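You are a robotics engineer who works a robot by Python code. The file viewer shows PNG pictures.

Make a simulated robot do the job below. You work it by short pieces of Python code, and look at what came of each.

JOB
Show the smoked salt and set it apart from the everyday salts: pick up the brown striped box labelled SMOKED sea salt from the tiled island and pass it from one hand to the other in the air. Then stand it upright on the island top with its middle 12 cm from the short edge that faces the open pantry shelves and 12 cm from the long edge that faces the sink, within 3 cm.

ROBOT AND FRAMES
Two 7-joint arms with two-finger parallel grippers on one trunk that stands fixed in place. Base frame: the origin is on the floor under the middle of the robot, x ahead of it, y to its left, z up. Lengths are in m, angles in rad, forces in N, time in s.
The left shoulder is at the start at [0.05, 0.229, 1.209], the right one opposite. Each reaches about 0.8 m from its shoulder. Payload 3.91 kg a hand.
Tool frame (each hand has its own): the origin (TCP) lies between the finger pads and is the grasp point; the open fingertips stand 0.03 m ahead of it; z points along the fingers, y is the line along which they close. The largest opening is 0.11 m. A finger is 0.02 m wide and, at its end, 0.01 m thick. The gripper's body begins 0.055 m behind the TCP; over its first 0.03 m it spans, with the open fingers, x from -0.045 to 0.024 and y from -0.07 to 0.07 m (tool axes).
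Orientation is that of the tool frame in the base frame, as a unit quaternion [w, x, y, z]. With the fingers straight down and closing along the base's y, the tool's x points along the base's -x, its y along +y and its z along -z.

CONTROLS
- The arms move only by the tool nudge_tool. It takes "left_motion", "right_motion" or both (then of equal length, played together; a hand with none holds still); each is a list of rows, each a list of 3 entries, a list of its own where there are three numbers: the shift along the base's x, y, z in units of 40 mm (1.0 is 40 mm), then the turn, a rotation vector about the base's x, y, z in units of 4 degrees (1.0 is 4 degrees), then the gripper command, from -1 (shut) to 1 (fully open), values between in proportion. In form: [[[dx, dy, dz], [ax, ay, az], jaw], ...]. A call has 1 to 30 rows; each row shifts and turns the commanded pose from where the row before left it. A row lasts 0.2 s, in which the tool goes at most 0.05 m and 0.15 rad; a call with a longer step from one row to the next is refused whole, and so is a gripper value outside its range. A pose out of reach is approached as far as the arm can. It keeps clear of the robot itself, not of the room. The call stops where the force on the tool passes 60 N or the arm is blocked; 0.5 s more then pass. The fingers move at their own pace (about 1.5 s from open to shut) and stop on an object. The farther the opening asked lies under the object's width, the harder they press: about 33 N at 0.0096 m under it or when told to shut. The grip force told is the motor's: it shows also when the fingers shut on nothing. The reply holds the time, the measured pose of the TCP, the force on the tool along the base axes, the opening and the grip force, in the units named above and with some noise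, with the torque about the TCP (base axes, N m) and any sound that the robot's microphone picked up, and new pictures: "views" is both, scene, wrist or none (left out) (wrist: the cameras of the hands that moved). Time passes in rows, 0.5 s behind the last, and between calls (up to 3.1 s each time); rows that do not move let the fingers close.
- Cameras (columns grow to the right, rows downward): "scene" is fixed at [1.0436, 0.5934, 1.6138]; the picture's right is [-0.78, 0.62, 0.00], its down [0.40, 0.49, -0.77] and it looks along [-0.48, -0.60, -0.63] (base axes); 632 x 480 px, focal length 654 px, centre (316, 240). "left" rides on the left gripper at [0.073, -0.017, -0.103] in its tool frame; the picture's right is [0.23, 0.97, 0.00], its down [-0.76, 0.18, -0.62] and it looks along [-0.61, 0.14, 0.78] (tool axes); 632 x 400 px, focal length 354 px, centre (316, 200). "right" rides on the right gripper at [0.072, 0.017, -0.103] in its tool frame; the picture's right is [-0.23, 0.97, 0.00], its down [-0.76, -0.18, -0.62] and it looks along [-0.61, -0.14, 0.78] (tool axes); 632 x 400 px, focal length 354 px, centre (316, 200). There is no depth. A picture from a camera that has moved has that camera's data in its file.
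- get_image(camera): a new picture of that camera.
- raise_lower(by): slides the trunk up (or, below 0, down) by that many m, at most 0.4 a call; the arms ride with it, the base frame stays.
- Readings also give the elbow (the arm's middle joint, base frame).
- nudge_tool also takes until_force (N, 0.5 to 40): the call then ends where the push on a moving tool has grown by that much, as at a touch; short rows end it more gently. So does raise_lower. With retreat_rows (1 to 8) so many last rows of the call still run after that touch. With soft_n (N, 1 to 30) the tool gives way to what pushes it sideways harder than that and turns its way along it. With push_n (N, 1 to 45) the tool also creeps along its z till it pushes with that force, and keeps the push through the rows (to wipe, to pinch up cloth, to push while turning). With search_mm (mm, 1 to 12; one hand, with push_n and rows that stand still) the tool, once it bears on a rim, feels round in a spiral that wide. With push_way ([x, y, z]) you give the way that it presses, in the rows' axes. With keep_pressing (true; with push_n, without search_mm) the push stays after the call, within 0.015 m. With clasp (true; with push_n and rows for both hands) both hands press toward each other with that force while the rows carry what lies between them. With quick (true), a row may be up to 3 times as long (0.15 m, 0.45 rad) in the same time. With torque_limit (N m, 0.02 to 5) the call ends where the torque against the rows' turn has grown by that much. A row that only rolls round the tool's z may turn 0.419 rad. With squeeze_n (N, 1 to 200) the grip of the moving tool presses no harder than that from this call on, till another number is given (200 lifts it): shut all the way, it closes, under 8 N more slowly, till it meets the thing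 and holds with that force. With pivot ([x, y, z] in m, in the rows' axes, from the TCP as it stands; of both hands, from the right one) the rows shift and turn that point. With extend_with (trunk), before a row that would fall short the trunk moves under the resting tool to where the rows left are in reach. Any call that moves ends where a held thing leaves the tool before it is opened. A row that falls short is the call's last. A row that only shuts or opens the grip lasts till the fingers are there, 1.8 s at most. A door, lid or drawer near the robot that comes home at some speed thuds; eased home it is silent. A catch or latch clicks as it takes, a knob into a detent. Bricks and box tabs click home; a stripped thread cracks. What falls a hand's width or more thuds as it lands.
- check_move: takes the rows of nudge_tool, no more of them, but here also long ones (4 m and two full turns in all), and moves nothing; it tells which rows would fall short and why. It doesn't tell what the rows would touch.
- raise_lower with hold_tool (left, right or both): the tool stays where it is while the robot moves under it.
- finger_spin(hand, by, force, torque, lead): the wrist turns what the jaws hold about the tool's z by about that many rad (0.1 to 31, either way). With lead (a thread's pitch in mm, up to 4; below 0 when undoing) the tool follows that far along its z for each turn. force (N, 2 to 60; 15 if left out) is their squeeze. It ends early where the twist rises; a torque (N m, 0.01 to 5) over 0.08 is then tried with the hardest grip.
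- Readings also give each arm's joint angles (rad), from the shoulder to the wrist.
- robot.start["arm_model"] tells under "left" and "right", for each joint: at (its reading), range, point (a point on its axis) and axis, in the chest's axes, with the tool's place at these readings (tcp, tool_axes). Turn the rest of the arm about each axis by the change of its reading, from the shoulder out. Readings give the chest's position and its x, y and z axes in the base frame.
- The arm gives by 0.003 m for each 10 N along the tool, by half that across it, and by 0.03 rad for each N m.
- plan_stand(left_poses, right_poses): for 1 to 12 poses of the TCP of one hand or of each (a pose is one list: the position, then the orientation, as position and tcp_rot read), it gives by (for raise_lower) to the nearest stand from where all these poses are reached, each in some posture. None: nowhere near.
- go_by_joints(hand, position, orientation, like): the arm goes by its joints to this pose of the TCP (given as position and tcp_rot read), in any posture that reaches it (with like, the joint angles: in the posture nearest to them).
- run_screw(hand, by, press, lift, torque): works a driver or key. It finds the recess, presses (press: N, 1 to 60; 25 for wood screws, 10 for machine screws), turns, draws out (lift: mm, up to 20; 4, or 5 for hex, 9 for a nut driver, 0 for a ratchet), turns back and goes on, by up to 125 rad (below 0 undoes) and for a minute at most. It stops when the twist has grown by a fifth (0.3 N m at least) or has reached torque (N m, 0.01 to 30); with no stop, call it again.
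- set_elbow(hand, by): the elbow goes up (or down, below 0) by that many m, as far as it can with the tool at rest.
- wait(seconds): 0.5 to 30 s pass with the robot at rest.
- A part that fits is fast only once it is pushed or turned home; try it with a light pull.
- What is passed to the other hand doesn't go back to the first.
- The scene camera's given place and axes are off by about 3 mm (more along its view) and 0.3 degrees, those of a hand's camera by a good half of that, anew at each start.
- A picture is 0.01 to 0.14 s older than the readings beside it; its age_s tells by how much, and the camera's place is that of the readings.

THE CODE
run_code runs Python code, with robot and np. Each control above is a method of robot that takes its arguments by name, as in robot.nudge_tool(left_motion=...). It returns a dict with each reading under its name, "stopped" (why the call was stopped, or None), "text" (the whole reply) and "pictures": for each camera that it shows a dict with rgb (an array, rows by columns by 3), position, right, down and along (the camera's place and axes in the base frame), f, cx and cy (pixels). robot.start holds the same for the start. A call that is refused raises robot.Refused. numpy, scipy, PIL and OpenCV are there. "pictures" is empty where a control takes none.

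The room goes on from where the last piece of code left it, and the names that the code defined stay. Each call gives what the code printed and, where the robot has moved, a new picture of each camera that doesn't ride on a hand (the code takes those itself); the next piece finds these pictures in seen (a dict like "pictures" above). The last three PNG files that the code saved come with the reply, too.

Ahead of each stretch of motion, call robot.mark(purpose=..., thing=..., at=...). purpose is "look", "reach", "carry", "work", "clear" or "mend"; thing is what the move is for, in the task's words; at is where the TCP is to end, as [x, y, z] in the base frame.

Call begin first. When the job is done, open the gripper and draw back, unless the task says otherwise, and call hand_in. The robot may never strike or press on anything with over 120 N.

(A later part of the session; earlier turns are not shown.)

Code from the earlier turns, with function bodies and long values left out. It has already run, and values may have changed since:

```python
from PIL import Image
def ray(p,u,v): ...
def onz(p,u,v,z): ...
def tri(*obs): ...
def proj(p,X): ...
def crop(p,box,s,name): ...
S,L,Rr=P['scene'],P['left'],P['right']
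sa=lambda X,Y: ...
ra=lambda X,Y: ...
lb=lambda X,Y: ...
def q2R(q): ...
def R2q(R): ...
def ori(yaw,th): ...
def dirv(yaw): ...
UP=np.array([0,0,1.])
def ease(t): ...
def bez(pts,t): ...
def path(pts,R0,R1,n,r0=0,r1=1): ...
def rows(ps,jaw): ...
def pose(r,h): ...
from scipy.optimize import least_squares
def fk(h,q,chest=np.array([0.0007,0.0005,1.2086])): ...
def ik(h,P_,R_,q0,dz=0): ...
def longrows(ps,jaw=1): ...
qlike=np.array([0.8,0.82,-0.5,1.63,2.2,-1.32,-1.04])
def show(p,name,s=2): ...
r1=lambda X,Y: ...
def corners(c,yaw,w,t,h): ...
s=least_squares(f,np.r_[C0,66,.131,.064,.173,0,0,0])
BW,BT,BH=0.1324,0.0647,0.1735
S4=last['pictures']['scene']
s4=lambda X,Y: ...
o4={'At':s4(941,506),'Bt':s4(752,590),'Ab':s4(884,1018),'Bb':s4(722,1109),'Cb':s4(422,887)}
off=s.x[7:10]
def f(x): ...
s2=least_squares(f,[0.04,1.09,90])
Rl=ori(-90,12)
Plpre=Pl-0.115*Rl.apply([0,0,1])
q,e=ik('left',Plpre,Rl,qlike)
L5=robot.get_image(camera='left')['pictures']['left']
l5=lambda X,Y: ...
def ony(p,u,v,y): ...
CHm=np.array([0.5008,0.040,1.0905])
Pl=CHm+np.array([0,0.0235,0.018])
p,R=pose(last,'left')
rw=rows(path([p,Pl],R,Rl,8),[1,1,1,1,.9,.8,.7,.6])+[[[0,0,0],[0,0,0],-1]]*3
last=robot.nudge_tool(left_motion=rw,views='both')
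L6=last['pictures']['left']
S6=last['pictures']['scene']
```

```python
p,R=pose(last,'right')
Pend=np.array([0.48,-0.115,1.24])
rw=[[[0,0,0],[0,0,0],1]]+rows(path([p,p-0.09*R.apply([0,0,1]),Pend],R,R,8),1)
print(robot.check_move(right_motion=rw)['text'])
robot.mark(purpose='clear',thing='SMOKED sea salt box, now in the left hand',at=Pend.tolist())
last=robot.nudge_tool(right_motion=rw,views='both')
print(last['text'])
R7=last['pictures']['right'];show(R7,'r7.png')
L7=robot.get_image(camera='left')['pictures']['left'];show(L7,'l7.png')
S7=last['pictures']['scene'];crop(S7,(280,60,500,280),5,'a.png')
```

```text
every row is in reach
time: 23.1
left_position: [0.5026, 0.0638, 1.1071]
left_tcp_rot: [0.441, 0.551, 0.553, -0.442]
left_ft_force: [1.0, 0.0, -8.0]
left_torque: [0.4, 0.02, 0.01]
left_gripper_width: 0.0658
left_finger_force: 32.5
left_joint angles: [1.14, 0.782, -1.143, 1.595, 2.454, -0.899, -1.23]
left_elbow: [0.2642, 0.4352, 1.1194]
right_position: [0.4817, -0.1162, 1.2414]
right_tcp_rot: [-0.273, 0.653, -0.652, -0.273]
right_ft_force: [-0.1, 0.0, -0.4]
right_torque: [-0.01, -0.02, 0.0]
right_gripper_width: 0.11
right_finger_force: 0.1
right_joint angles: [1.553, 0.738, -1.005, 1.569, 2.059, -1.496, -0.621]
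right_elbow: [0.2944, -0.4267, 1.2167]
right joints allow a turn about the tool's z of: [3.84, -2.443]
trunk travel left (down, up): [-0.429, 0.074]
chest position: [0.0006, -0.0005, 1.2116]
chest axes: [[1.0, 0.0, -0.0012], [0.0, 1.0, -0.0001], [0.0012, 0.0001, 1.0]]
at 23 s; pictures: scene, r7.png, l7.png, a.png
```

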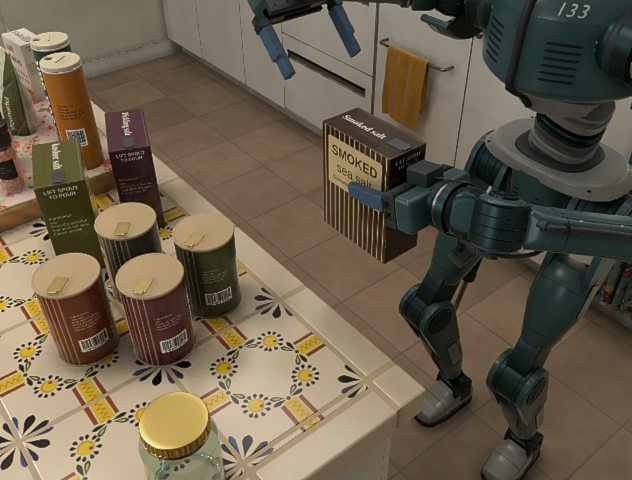

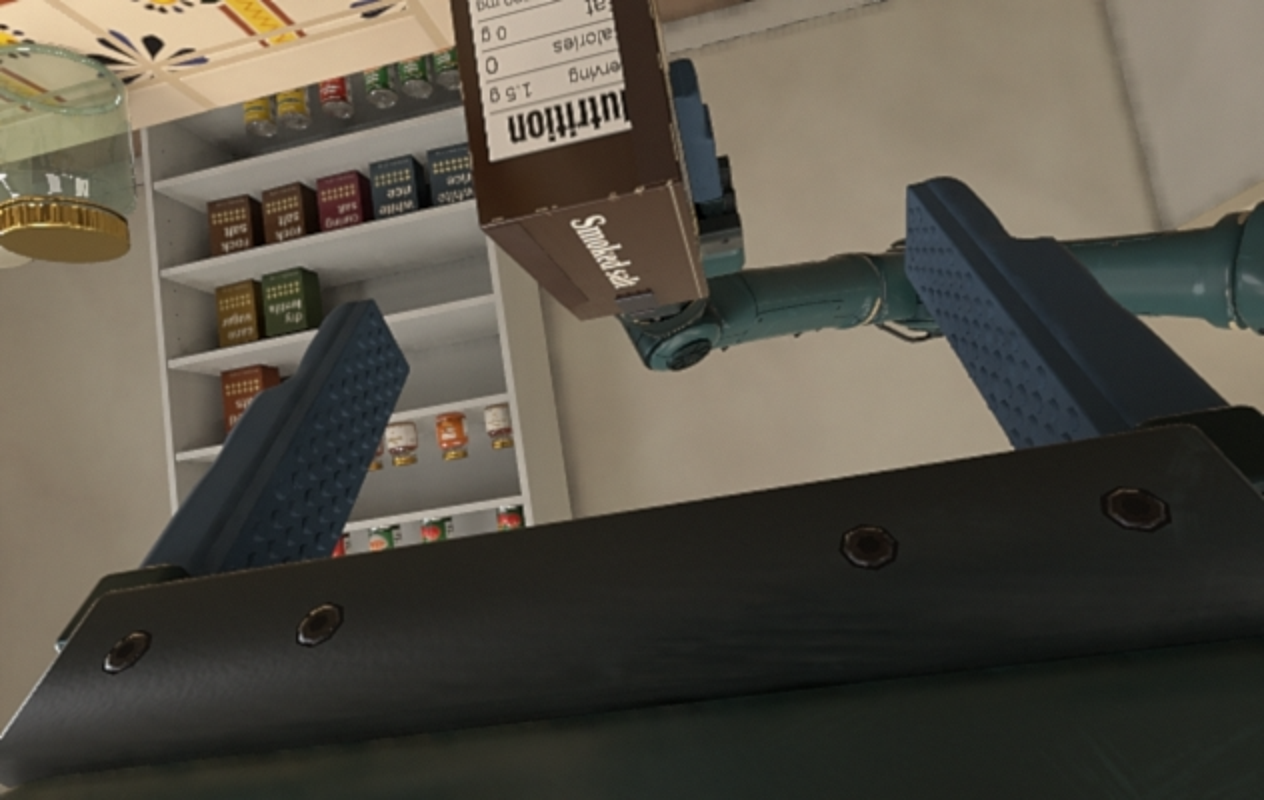

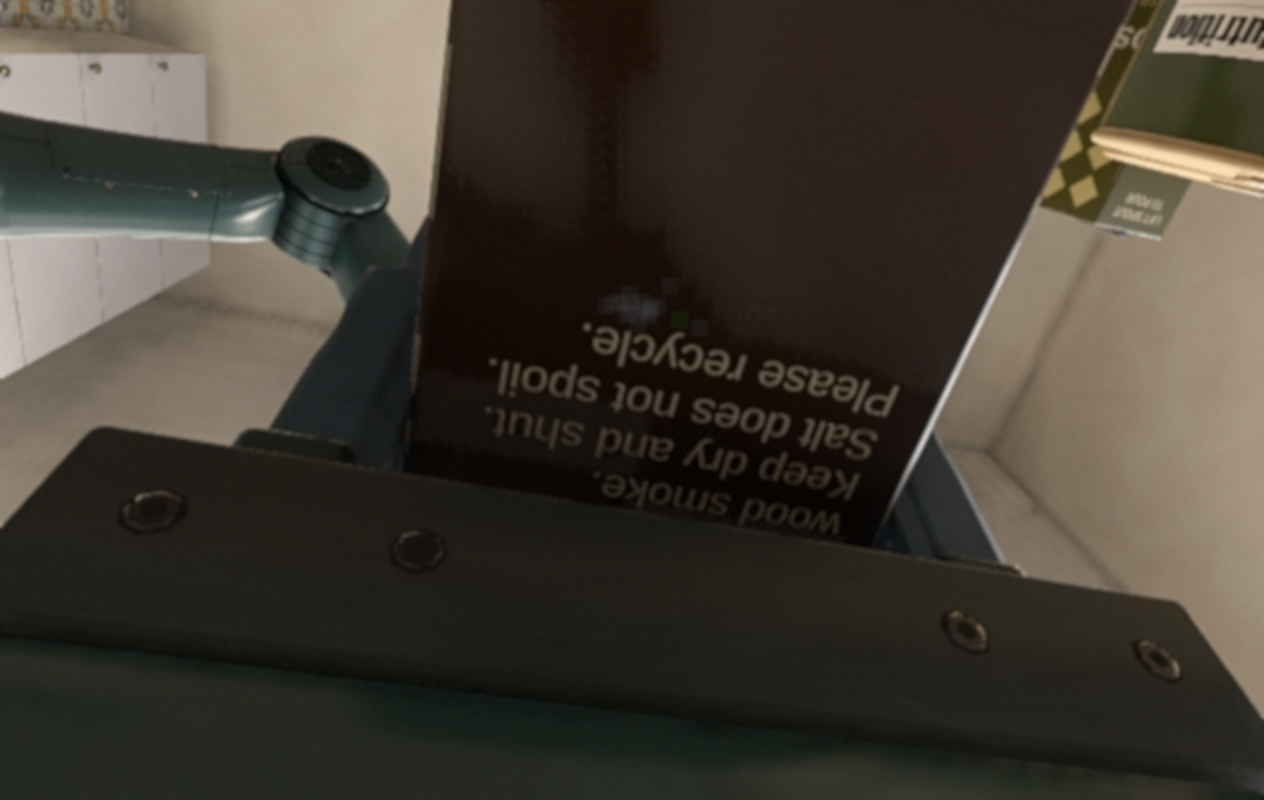

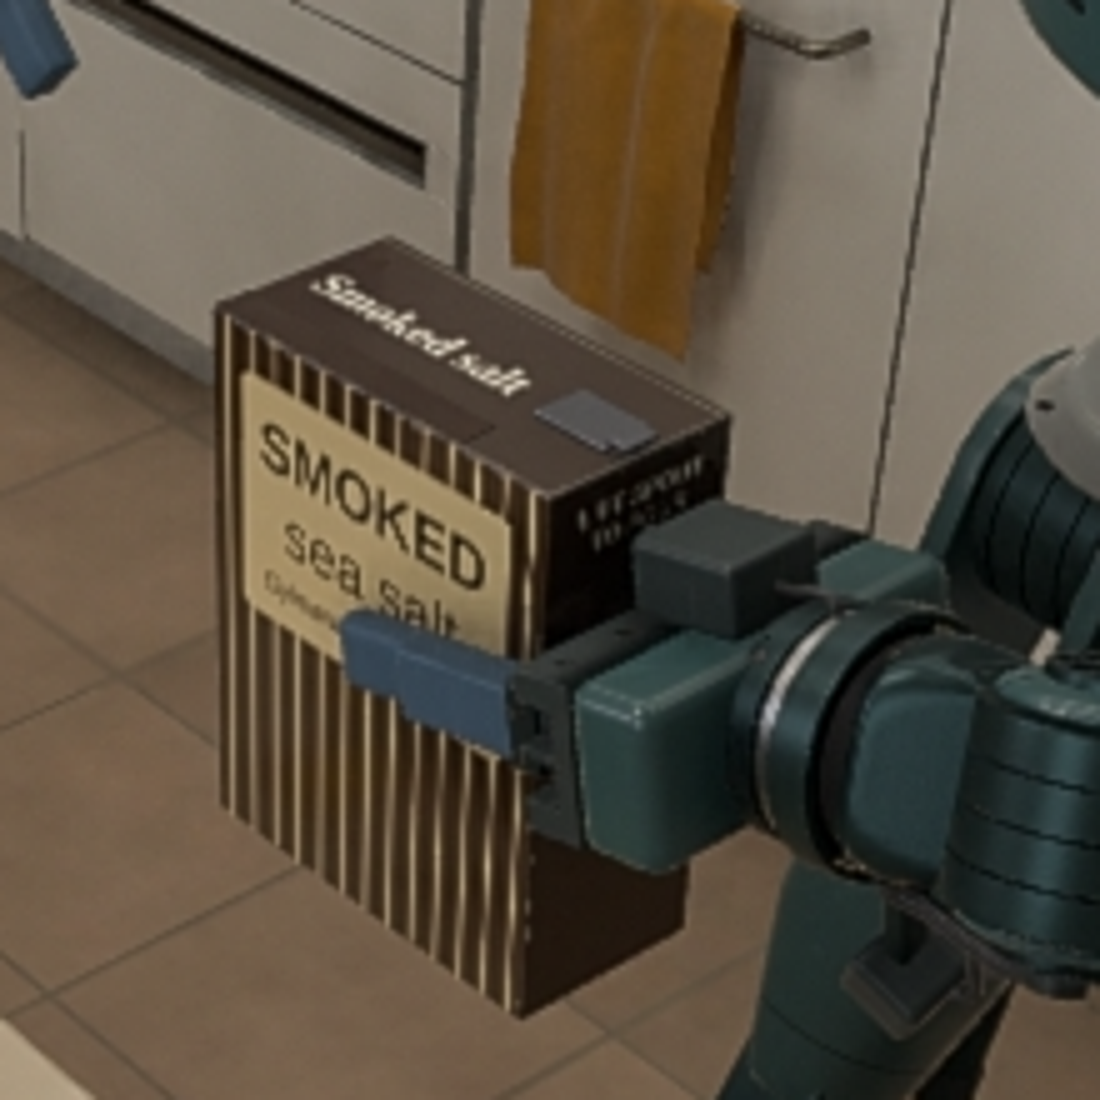

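```python
yw=-52
Rp=ori(yw,12);Pp=np.array([0.705,0.130,1.0122])-0.026*dirv(yw)
p,R=pose(last,'left')
ps=path([p,p+np.array([0.09,0.05,0.0]),Pp+UP*0.075,Pp+UP*0.016],R,Rp,16,0,0.85)
rw=rows(ps,-1)
c=robot.check_move(left_motion=rw+rows(path([ps[-1][0],Pp-UP*0.008],Rp,Rp,3),-1))['text'];print(c)
if 'every row' in c:
    robot.mark(purpose='carry',thing='SMOKED sea salt box to its spot on the island',at=Pp.tolist())
    last=robot.nudge_tool(left_motion=rw,views='both')
    print(last['text'])
    L8=last['pictures']['left'];show(L8,'l8.png')
    S8=last['pictures']['scene'];crop(S8,(200,200,480,460),4,'a.png')
```

```text
every row is in reach
time: 26.7
left_position: [0.6885, 0.1507, 1.027]
left_tcp_rot: [0.565, 0.343, 0.698, -0.275]
left_ft_force: [0.0, 0.0, -8.1]
left_torque: [0.34, 0.26, 0.01]
left_gripper_width: 0.0658
left_finger_force: 32.7
left_joint angles: [1.068, 0.6, -1.084, 1.065, 2.37, -0.56, -1.319]
left_elbow: [0.2854, 0.3909, 1.0899]
right_position: [0.4815, -0.1159, 1.2395]
right_tcp_rot: [0.273, -0.652, 0.653, 0.272]
right_ft_force: [0.3, 0.9, 0.2]
right_torque: [0.01, -0.01, -0.04]
right_gripper_width: 0.11
right_finger_force: 0.1
right_joint angles: [1.555, 0.738, -1.005, 1.569, 2.059, -1.496, -0.62]
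right_elbow: [0.2944, -0.4267, 1.2167]
left joints allow a turn about the tool's z of: [1.745, -4.538]
trunk travel left (down, up): [-0.429, 0.074]
chest position: [0.0011, 0.0001, 1.2095]
chest axes: [[1.0, 0.0, -0.0017], [0.0, 1.0, -0.0004], [0.0017, 0.0004, 1.0]]
at 27 s; pictures: scene, l8.png, a.png
```

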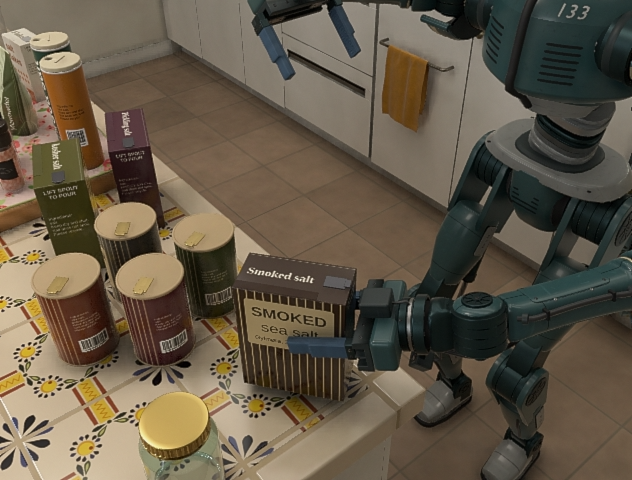

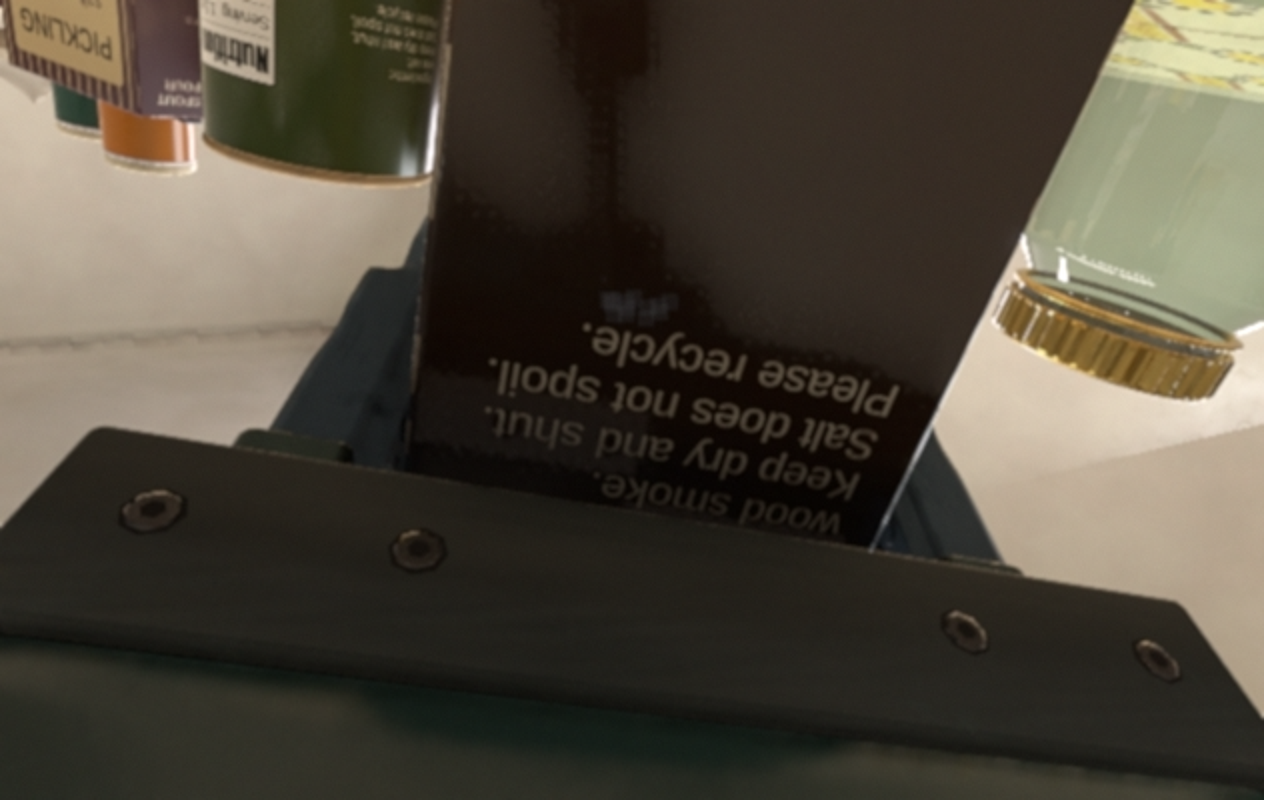

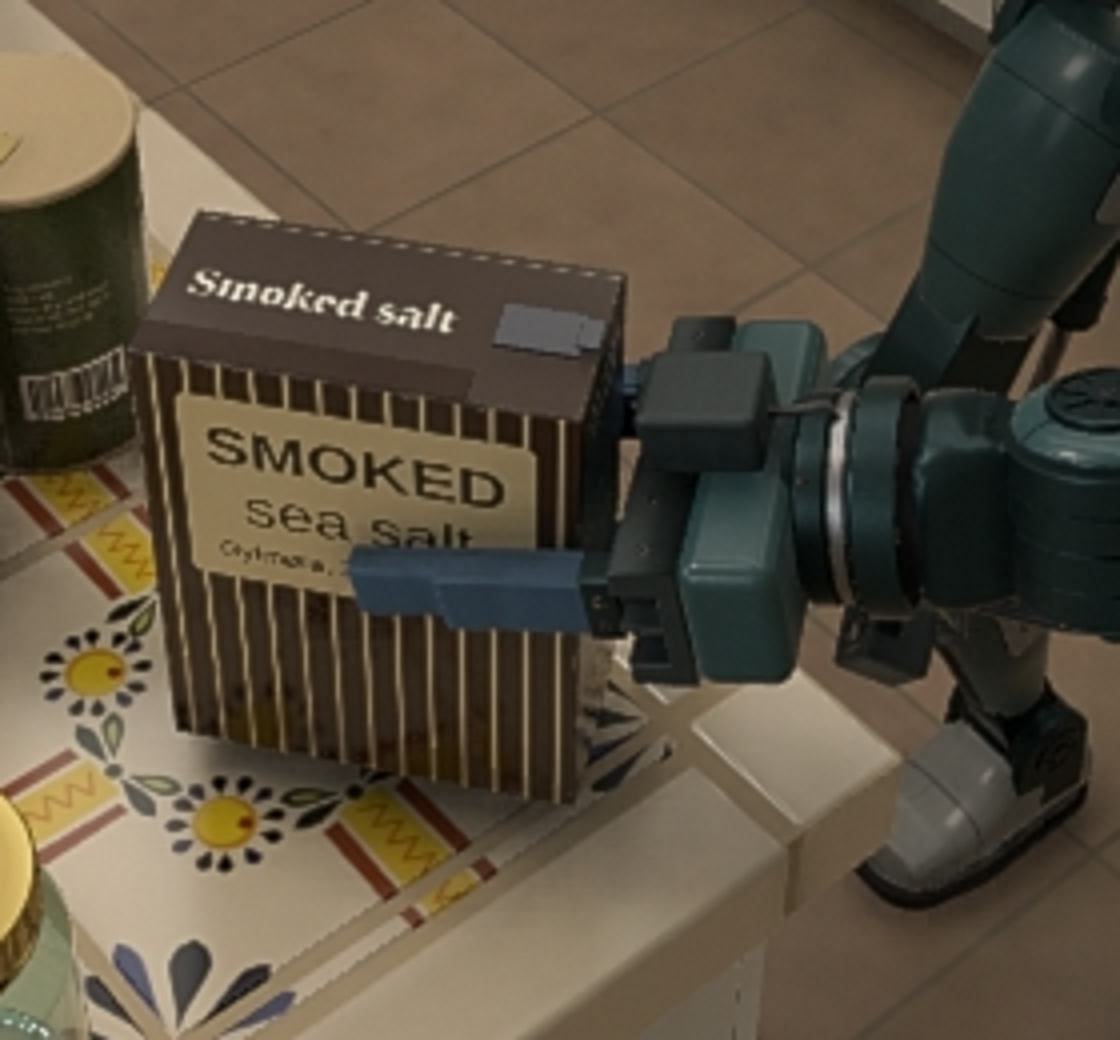

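```python
s8=lambda X,Y:(S8,200+X/4,200+Y/4)
o8={'At':s8(628,273),'Bt':s8(582,420),'Ct':s8(130,346),'Dt':s8(199,211),'Bb':s8(575,804),'Cb':s8(178,731)}
def fitbox(o,z):
    def f(x):
        K=corners([x[0],x[1],z],x[2],BW,BT,BH)
        return np.concatenate([proj(p,K[k])-[u,v] for k,(p,u,v) in o.items()])
    return least_squares(f,[0.7,0.13,128])
s3=fitbox(o8,0.903+BH/2+0.015);print(s3.x,s3.fun.round(1))
cn=onz(*sa(826,947),0.903);print(cn,s3.x[0]-cn[0],cn[1]-s3.x[1])
if abs(s3.x[0]-cn[0]-.12)<.008 and abs(cn[1]-s3.x[1]-.12)<.008:
    last=robot.nudge_tool(left_motion=[[[0,0,-d/0.04],[0,0,0],-1] for d in [.004,.004,.003,.002,.002,.002,.002,.002,.002]],until_force=10,views='scene')
    print(last['text'])
    S9=last['pictures']['scene'];crop(S9,(200,200,480,460),4,'a.png')
```

```text
[  0.7071   0.1348 128.6239] [-0.8 -0.3  0.7  0.4  1.2  1.   0.5 -0.6 -1.5 -0.2 -0.3 -0.1]
[0.5845 0.2537 0.903 ] 0.12261568276614165 0.11890631308615723
time: 28.9
left_position: [0.687, 0.1523, 1.0131]
left_tcp_rot: [0.569, 0.341, 0.694, -0.28]
left_ft_force: [0.5, 1.7, 3.8]
left_torque: [-0.24, -0.3, -0.26]
left_gripper_width: 0.0659
left_finger_force: 32.9
left_joint angles: [1.025, 0.569, -1.031, 1.014, 2.382, -0.586, -1.384]
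left_elbow: [0.2843, 0.3843, 1.0762]
right_position: [0.4792, -0.1169, 1.2407]
right_tcp_rot: [-0.273, 0.653, -0.652, -0.271]
right_ft_force: [0.2, 0.6, -0.1]
right_torque: [0.0, -0.02, 0.03]
right_gripper_width: 0.11
right_finger_force: 0.1
right_joint angles: [1.553, 0.738, -1.005, 1.569, 2.059, -1.496, -0.621]
right_elbow: [0.2944, -0.4267, 1.2167]
left joints allow a turn about the tool's z of: [1.745, -4.538]
trunk travel left (down, up): [-0.429, 0.074]
chest position: [-0.0008, 0.0004, 1.2101]
chest axes: [[1.0, 0.0, 0.0003], [0.0, 1.0, 0.0001], [-0.0003, -0.0001, 1.0]]
at 29 s; pictures: scene, a.png
```

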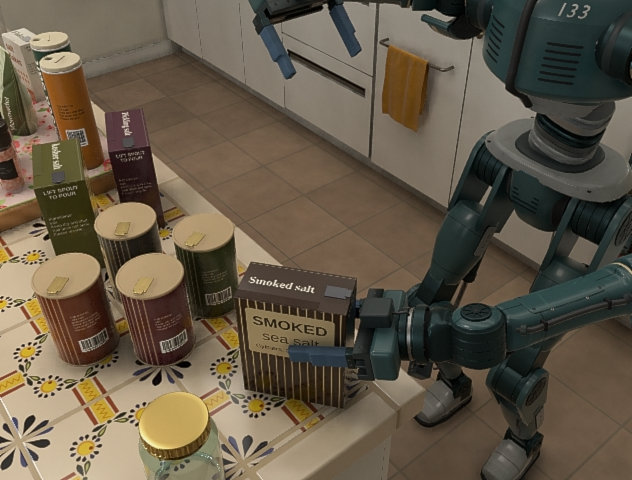

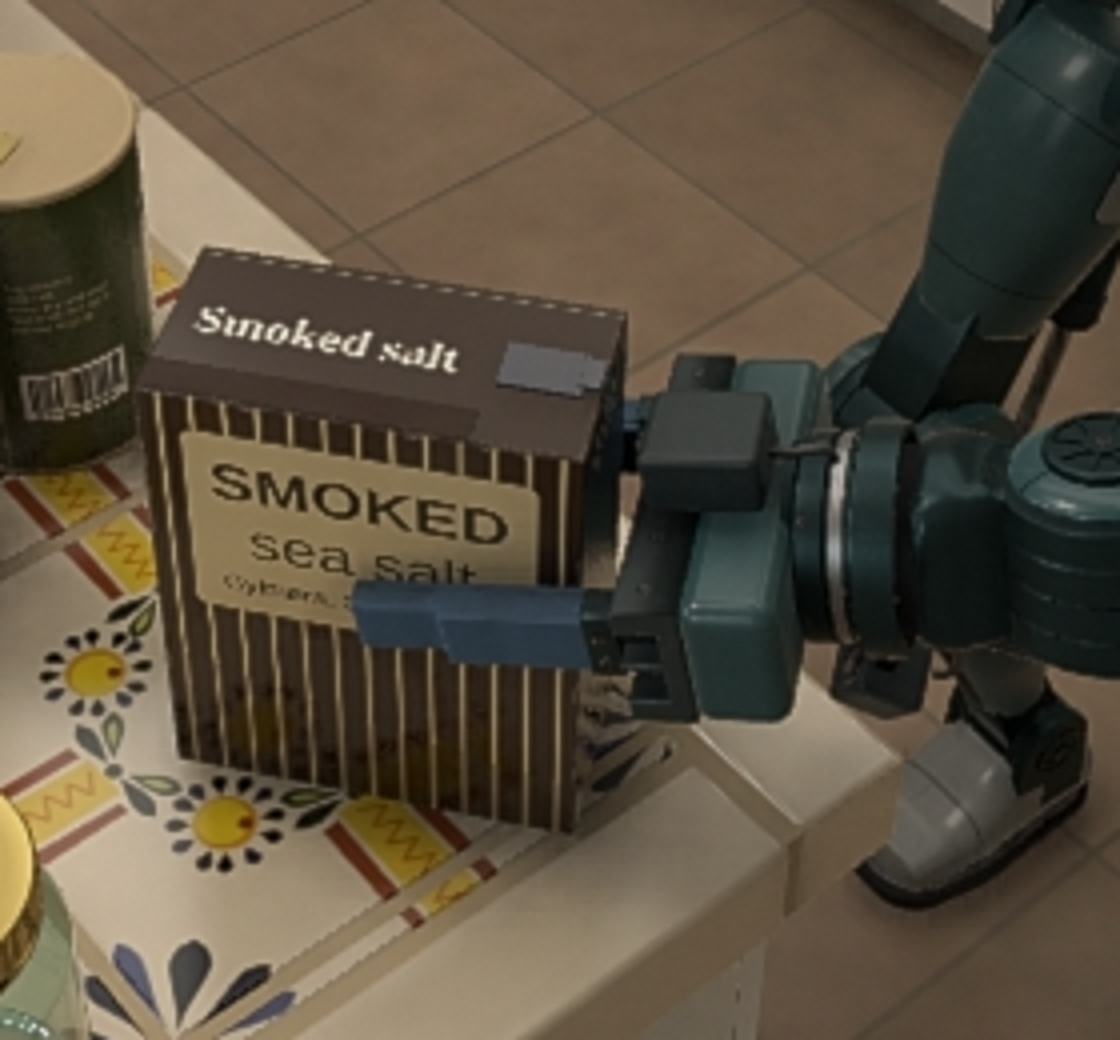

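```python
print(last['stopped'])
p,R=pose(last,'left')
zb=-R.apply([0,0,1])
Pend=p+0.16*zb+UP*0.05
rw=[[[0,0,0],[0,0,0],1]]+rows(path([p,p+0.09*zb,Pend],R,R,10),1)
c=robot.check_move(left_motion=rw)['text'];print(c)
if 'every row' in c:
    robot.mark(purpose='clear',thing='SMOKED sea salt box standing on the island',at=Pend.tolist())
    last=robot.nudge_tool(left_motion=rw,views='both')
    print(last['text'])
    L10=last['pictures']['left'];show(L10,'l10.png')
    S10=last['pictures']['scene'];crop(S10,(200,200,480,460),4,'a.png')
    Image.fromarray(np.clip(np.abs(S10['rgb'].astype(int)-S['rgb'].astype(int))*3,0,255).astype('uint8')).save('d.png')
```

```text
None
every row is in reach
time: 32.9
left_position: [0.5918, 0.2746, 1.0903]
left_tcp_rot: [0.57, 0.338, 0.695, -0.277]
left_ft_force: [-0.6, 1.0, 0.0]
left_torque: [-0.01, 0.01, -0.02]
left_gripper_width: 0.11
left_finger_force: 0.1
left_joint angles: [0.953, 1.086, -0.969, 1.487, 2.498, -0.625, -1.258]
left_elbow: [0.1859, 0.4959, 1.1283]
right_position: [0.4795, -0.1168, 1.2409]
right_tcp_rot: [-0.273, 0.653, -0.652, -0.271]
right_ft_force: [-0.1, 0.2, 0.1]
right_torque: [-0.02, -0.05, -0.02]
right_gripper_width: 0.11
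right_finger_force: 0.1
right_joint angles: [1.555, 0.737, -1.005, 1.569, 2.059, -1.497, -0.62]
right_elbow: [0.2944, -0.4267, 1.2167]
left joints allow a turn about the tool's z of: [1.92, -4.363]
trunk travel left (down, up): [-0.429, 0.074]
chest position: [-0.0006, 0.0005, 1.2099]
chest axes: [[1.0, 0.0, 0.0], [0.0, 1.0, 0.0], [0.0, 0.0, 1.0]]
at 33 s; pictures: scene, l10.png, a.png, d.png
```

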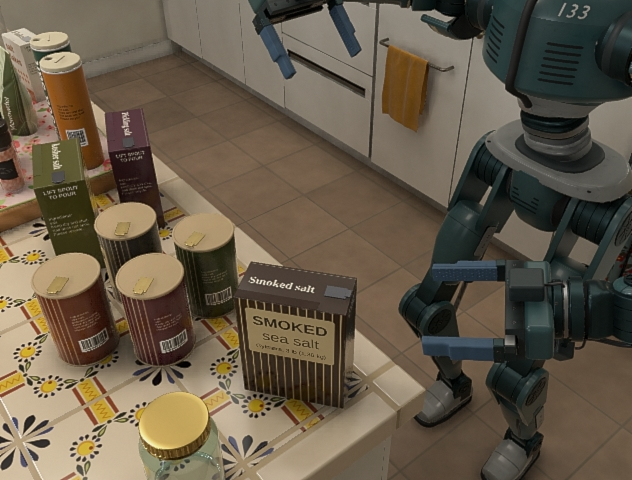

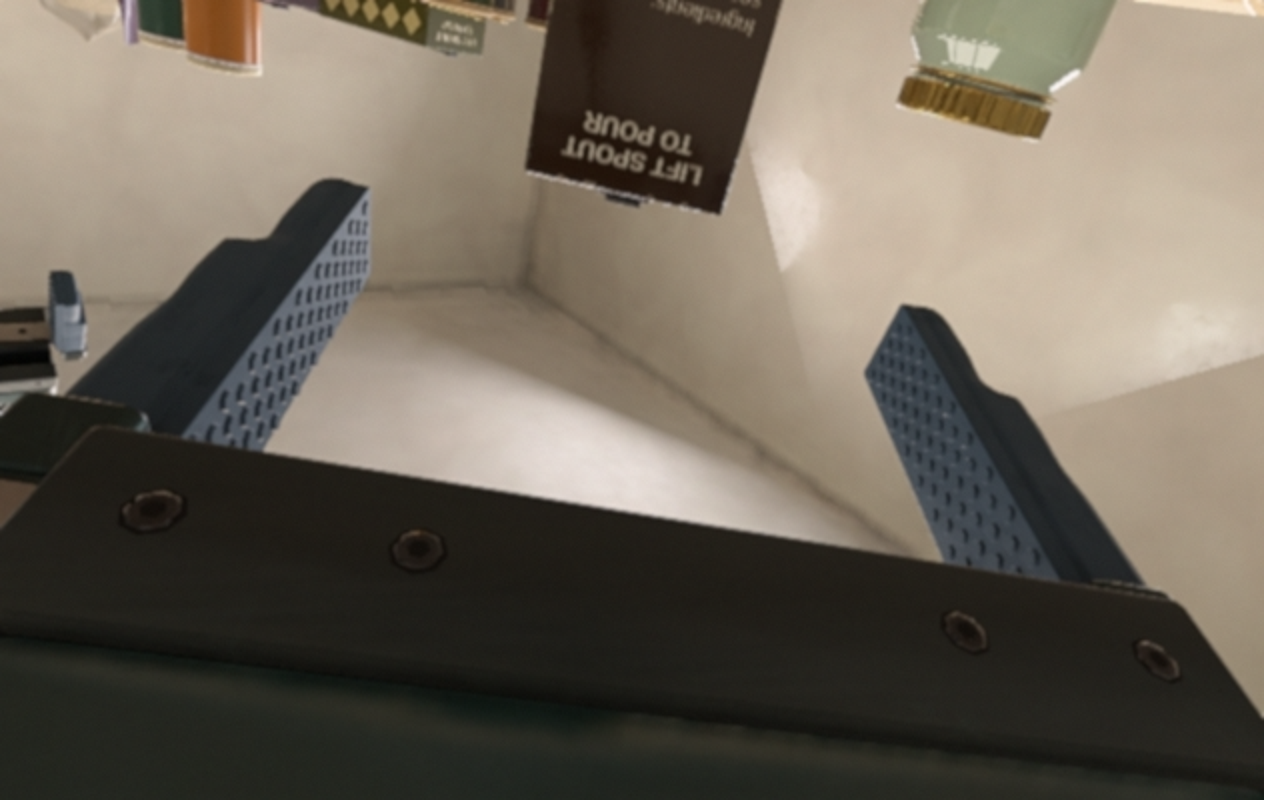

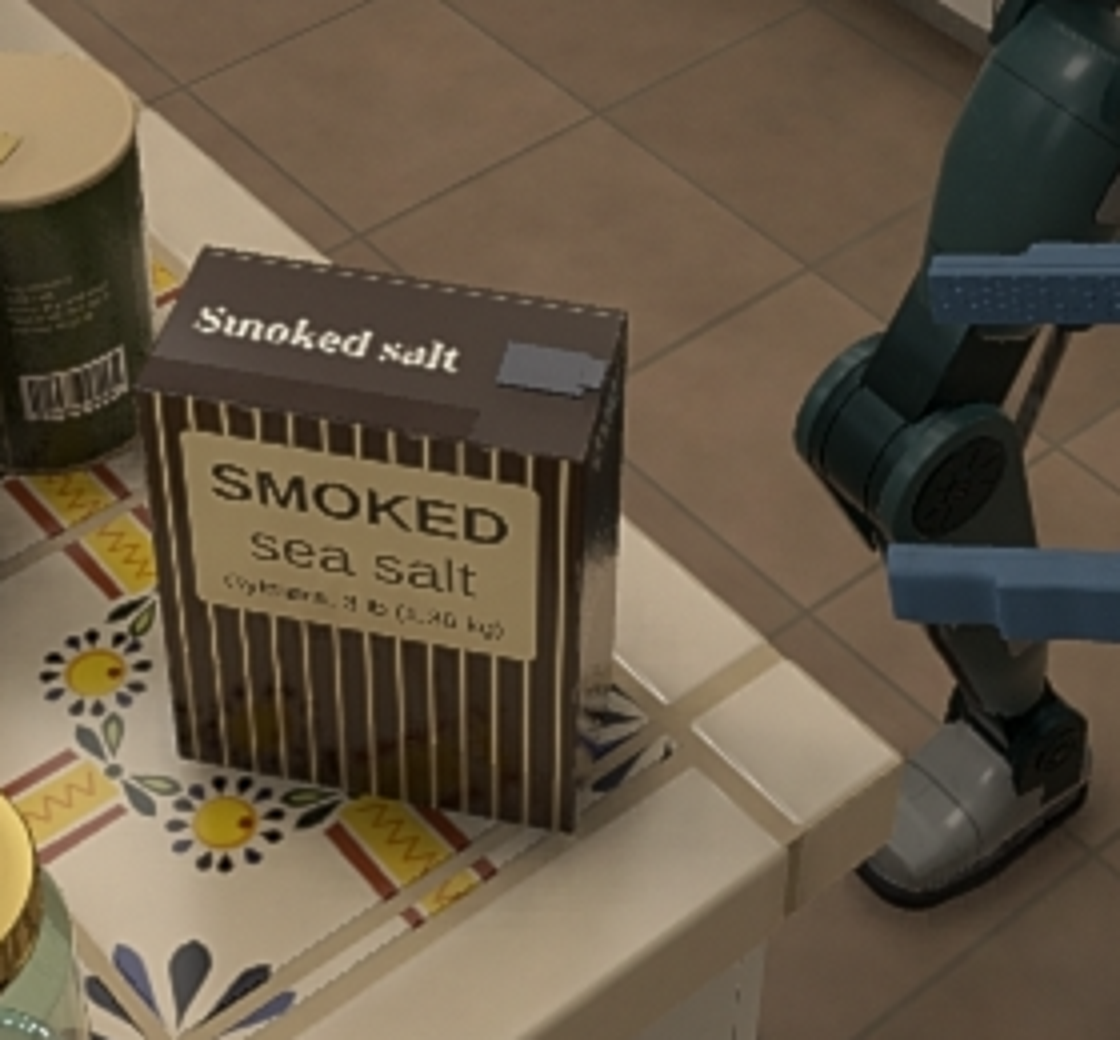

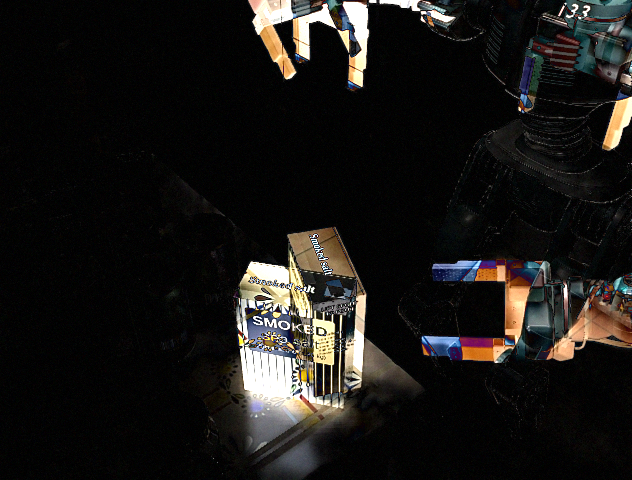

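```python
sf=lambda X,Y:(S10,200+X/4,200+Y/4)
of={'At':sf(629,312),'Bt':sf(584,461),'Ct':sf(136,386),'Dt':sf(205,247),'Bb':sf(574,835),'Cb':sf(180,757)}
s4_=fitbox(of,0.903+BH/2);print(s4_.x,s4_.fun.round(1))
c=np.r_[s4_.x[:2],0.903]
for n,e in (('long edge',onz(S,95,105,.903)),('short edge',onz(S,295,480,.903))):
    u=(e-cn)/np.linalg.norm(e-cn);print(n,np.linalg.norm(np.cross(c-cn,u)))
```

```text
[  0.707    0.1357 128.2043] [-0.9 -0.2  0.1  0.1  1.2  0.3  0.6 -0.3 -1.3 -0.2  0.3  0.6]
long edge 0.1216378983736729
short edge 0.11603785330298097
at 33 s; pictures: none, as the robot has not moved
```

Request:
hand_in()

```text
Handed in.
```

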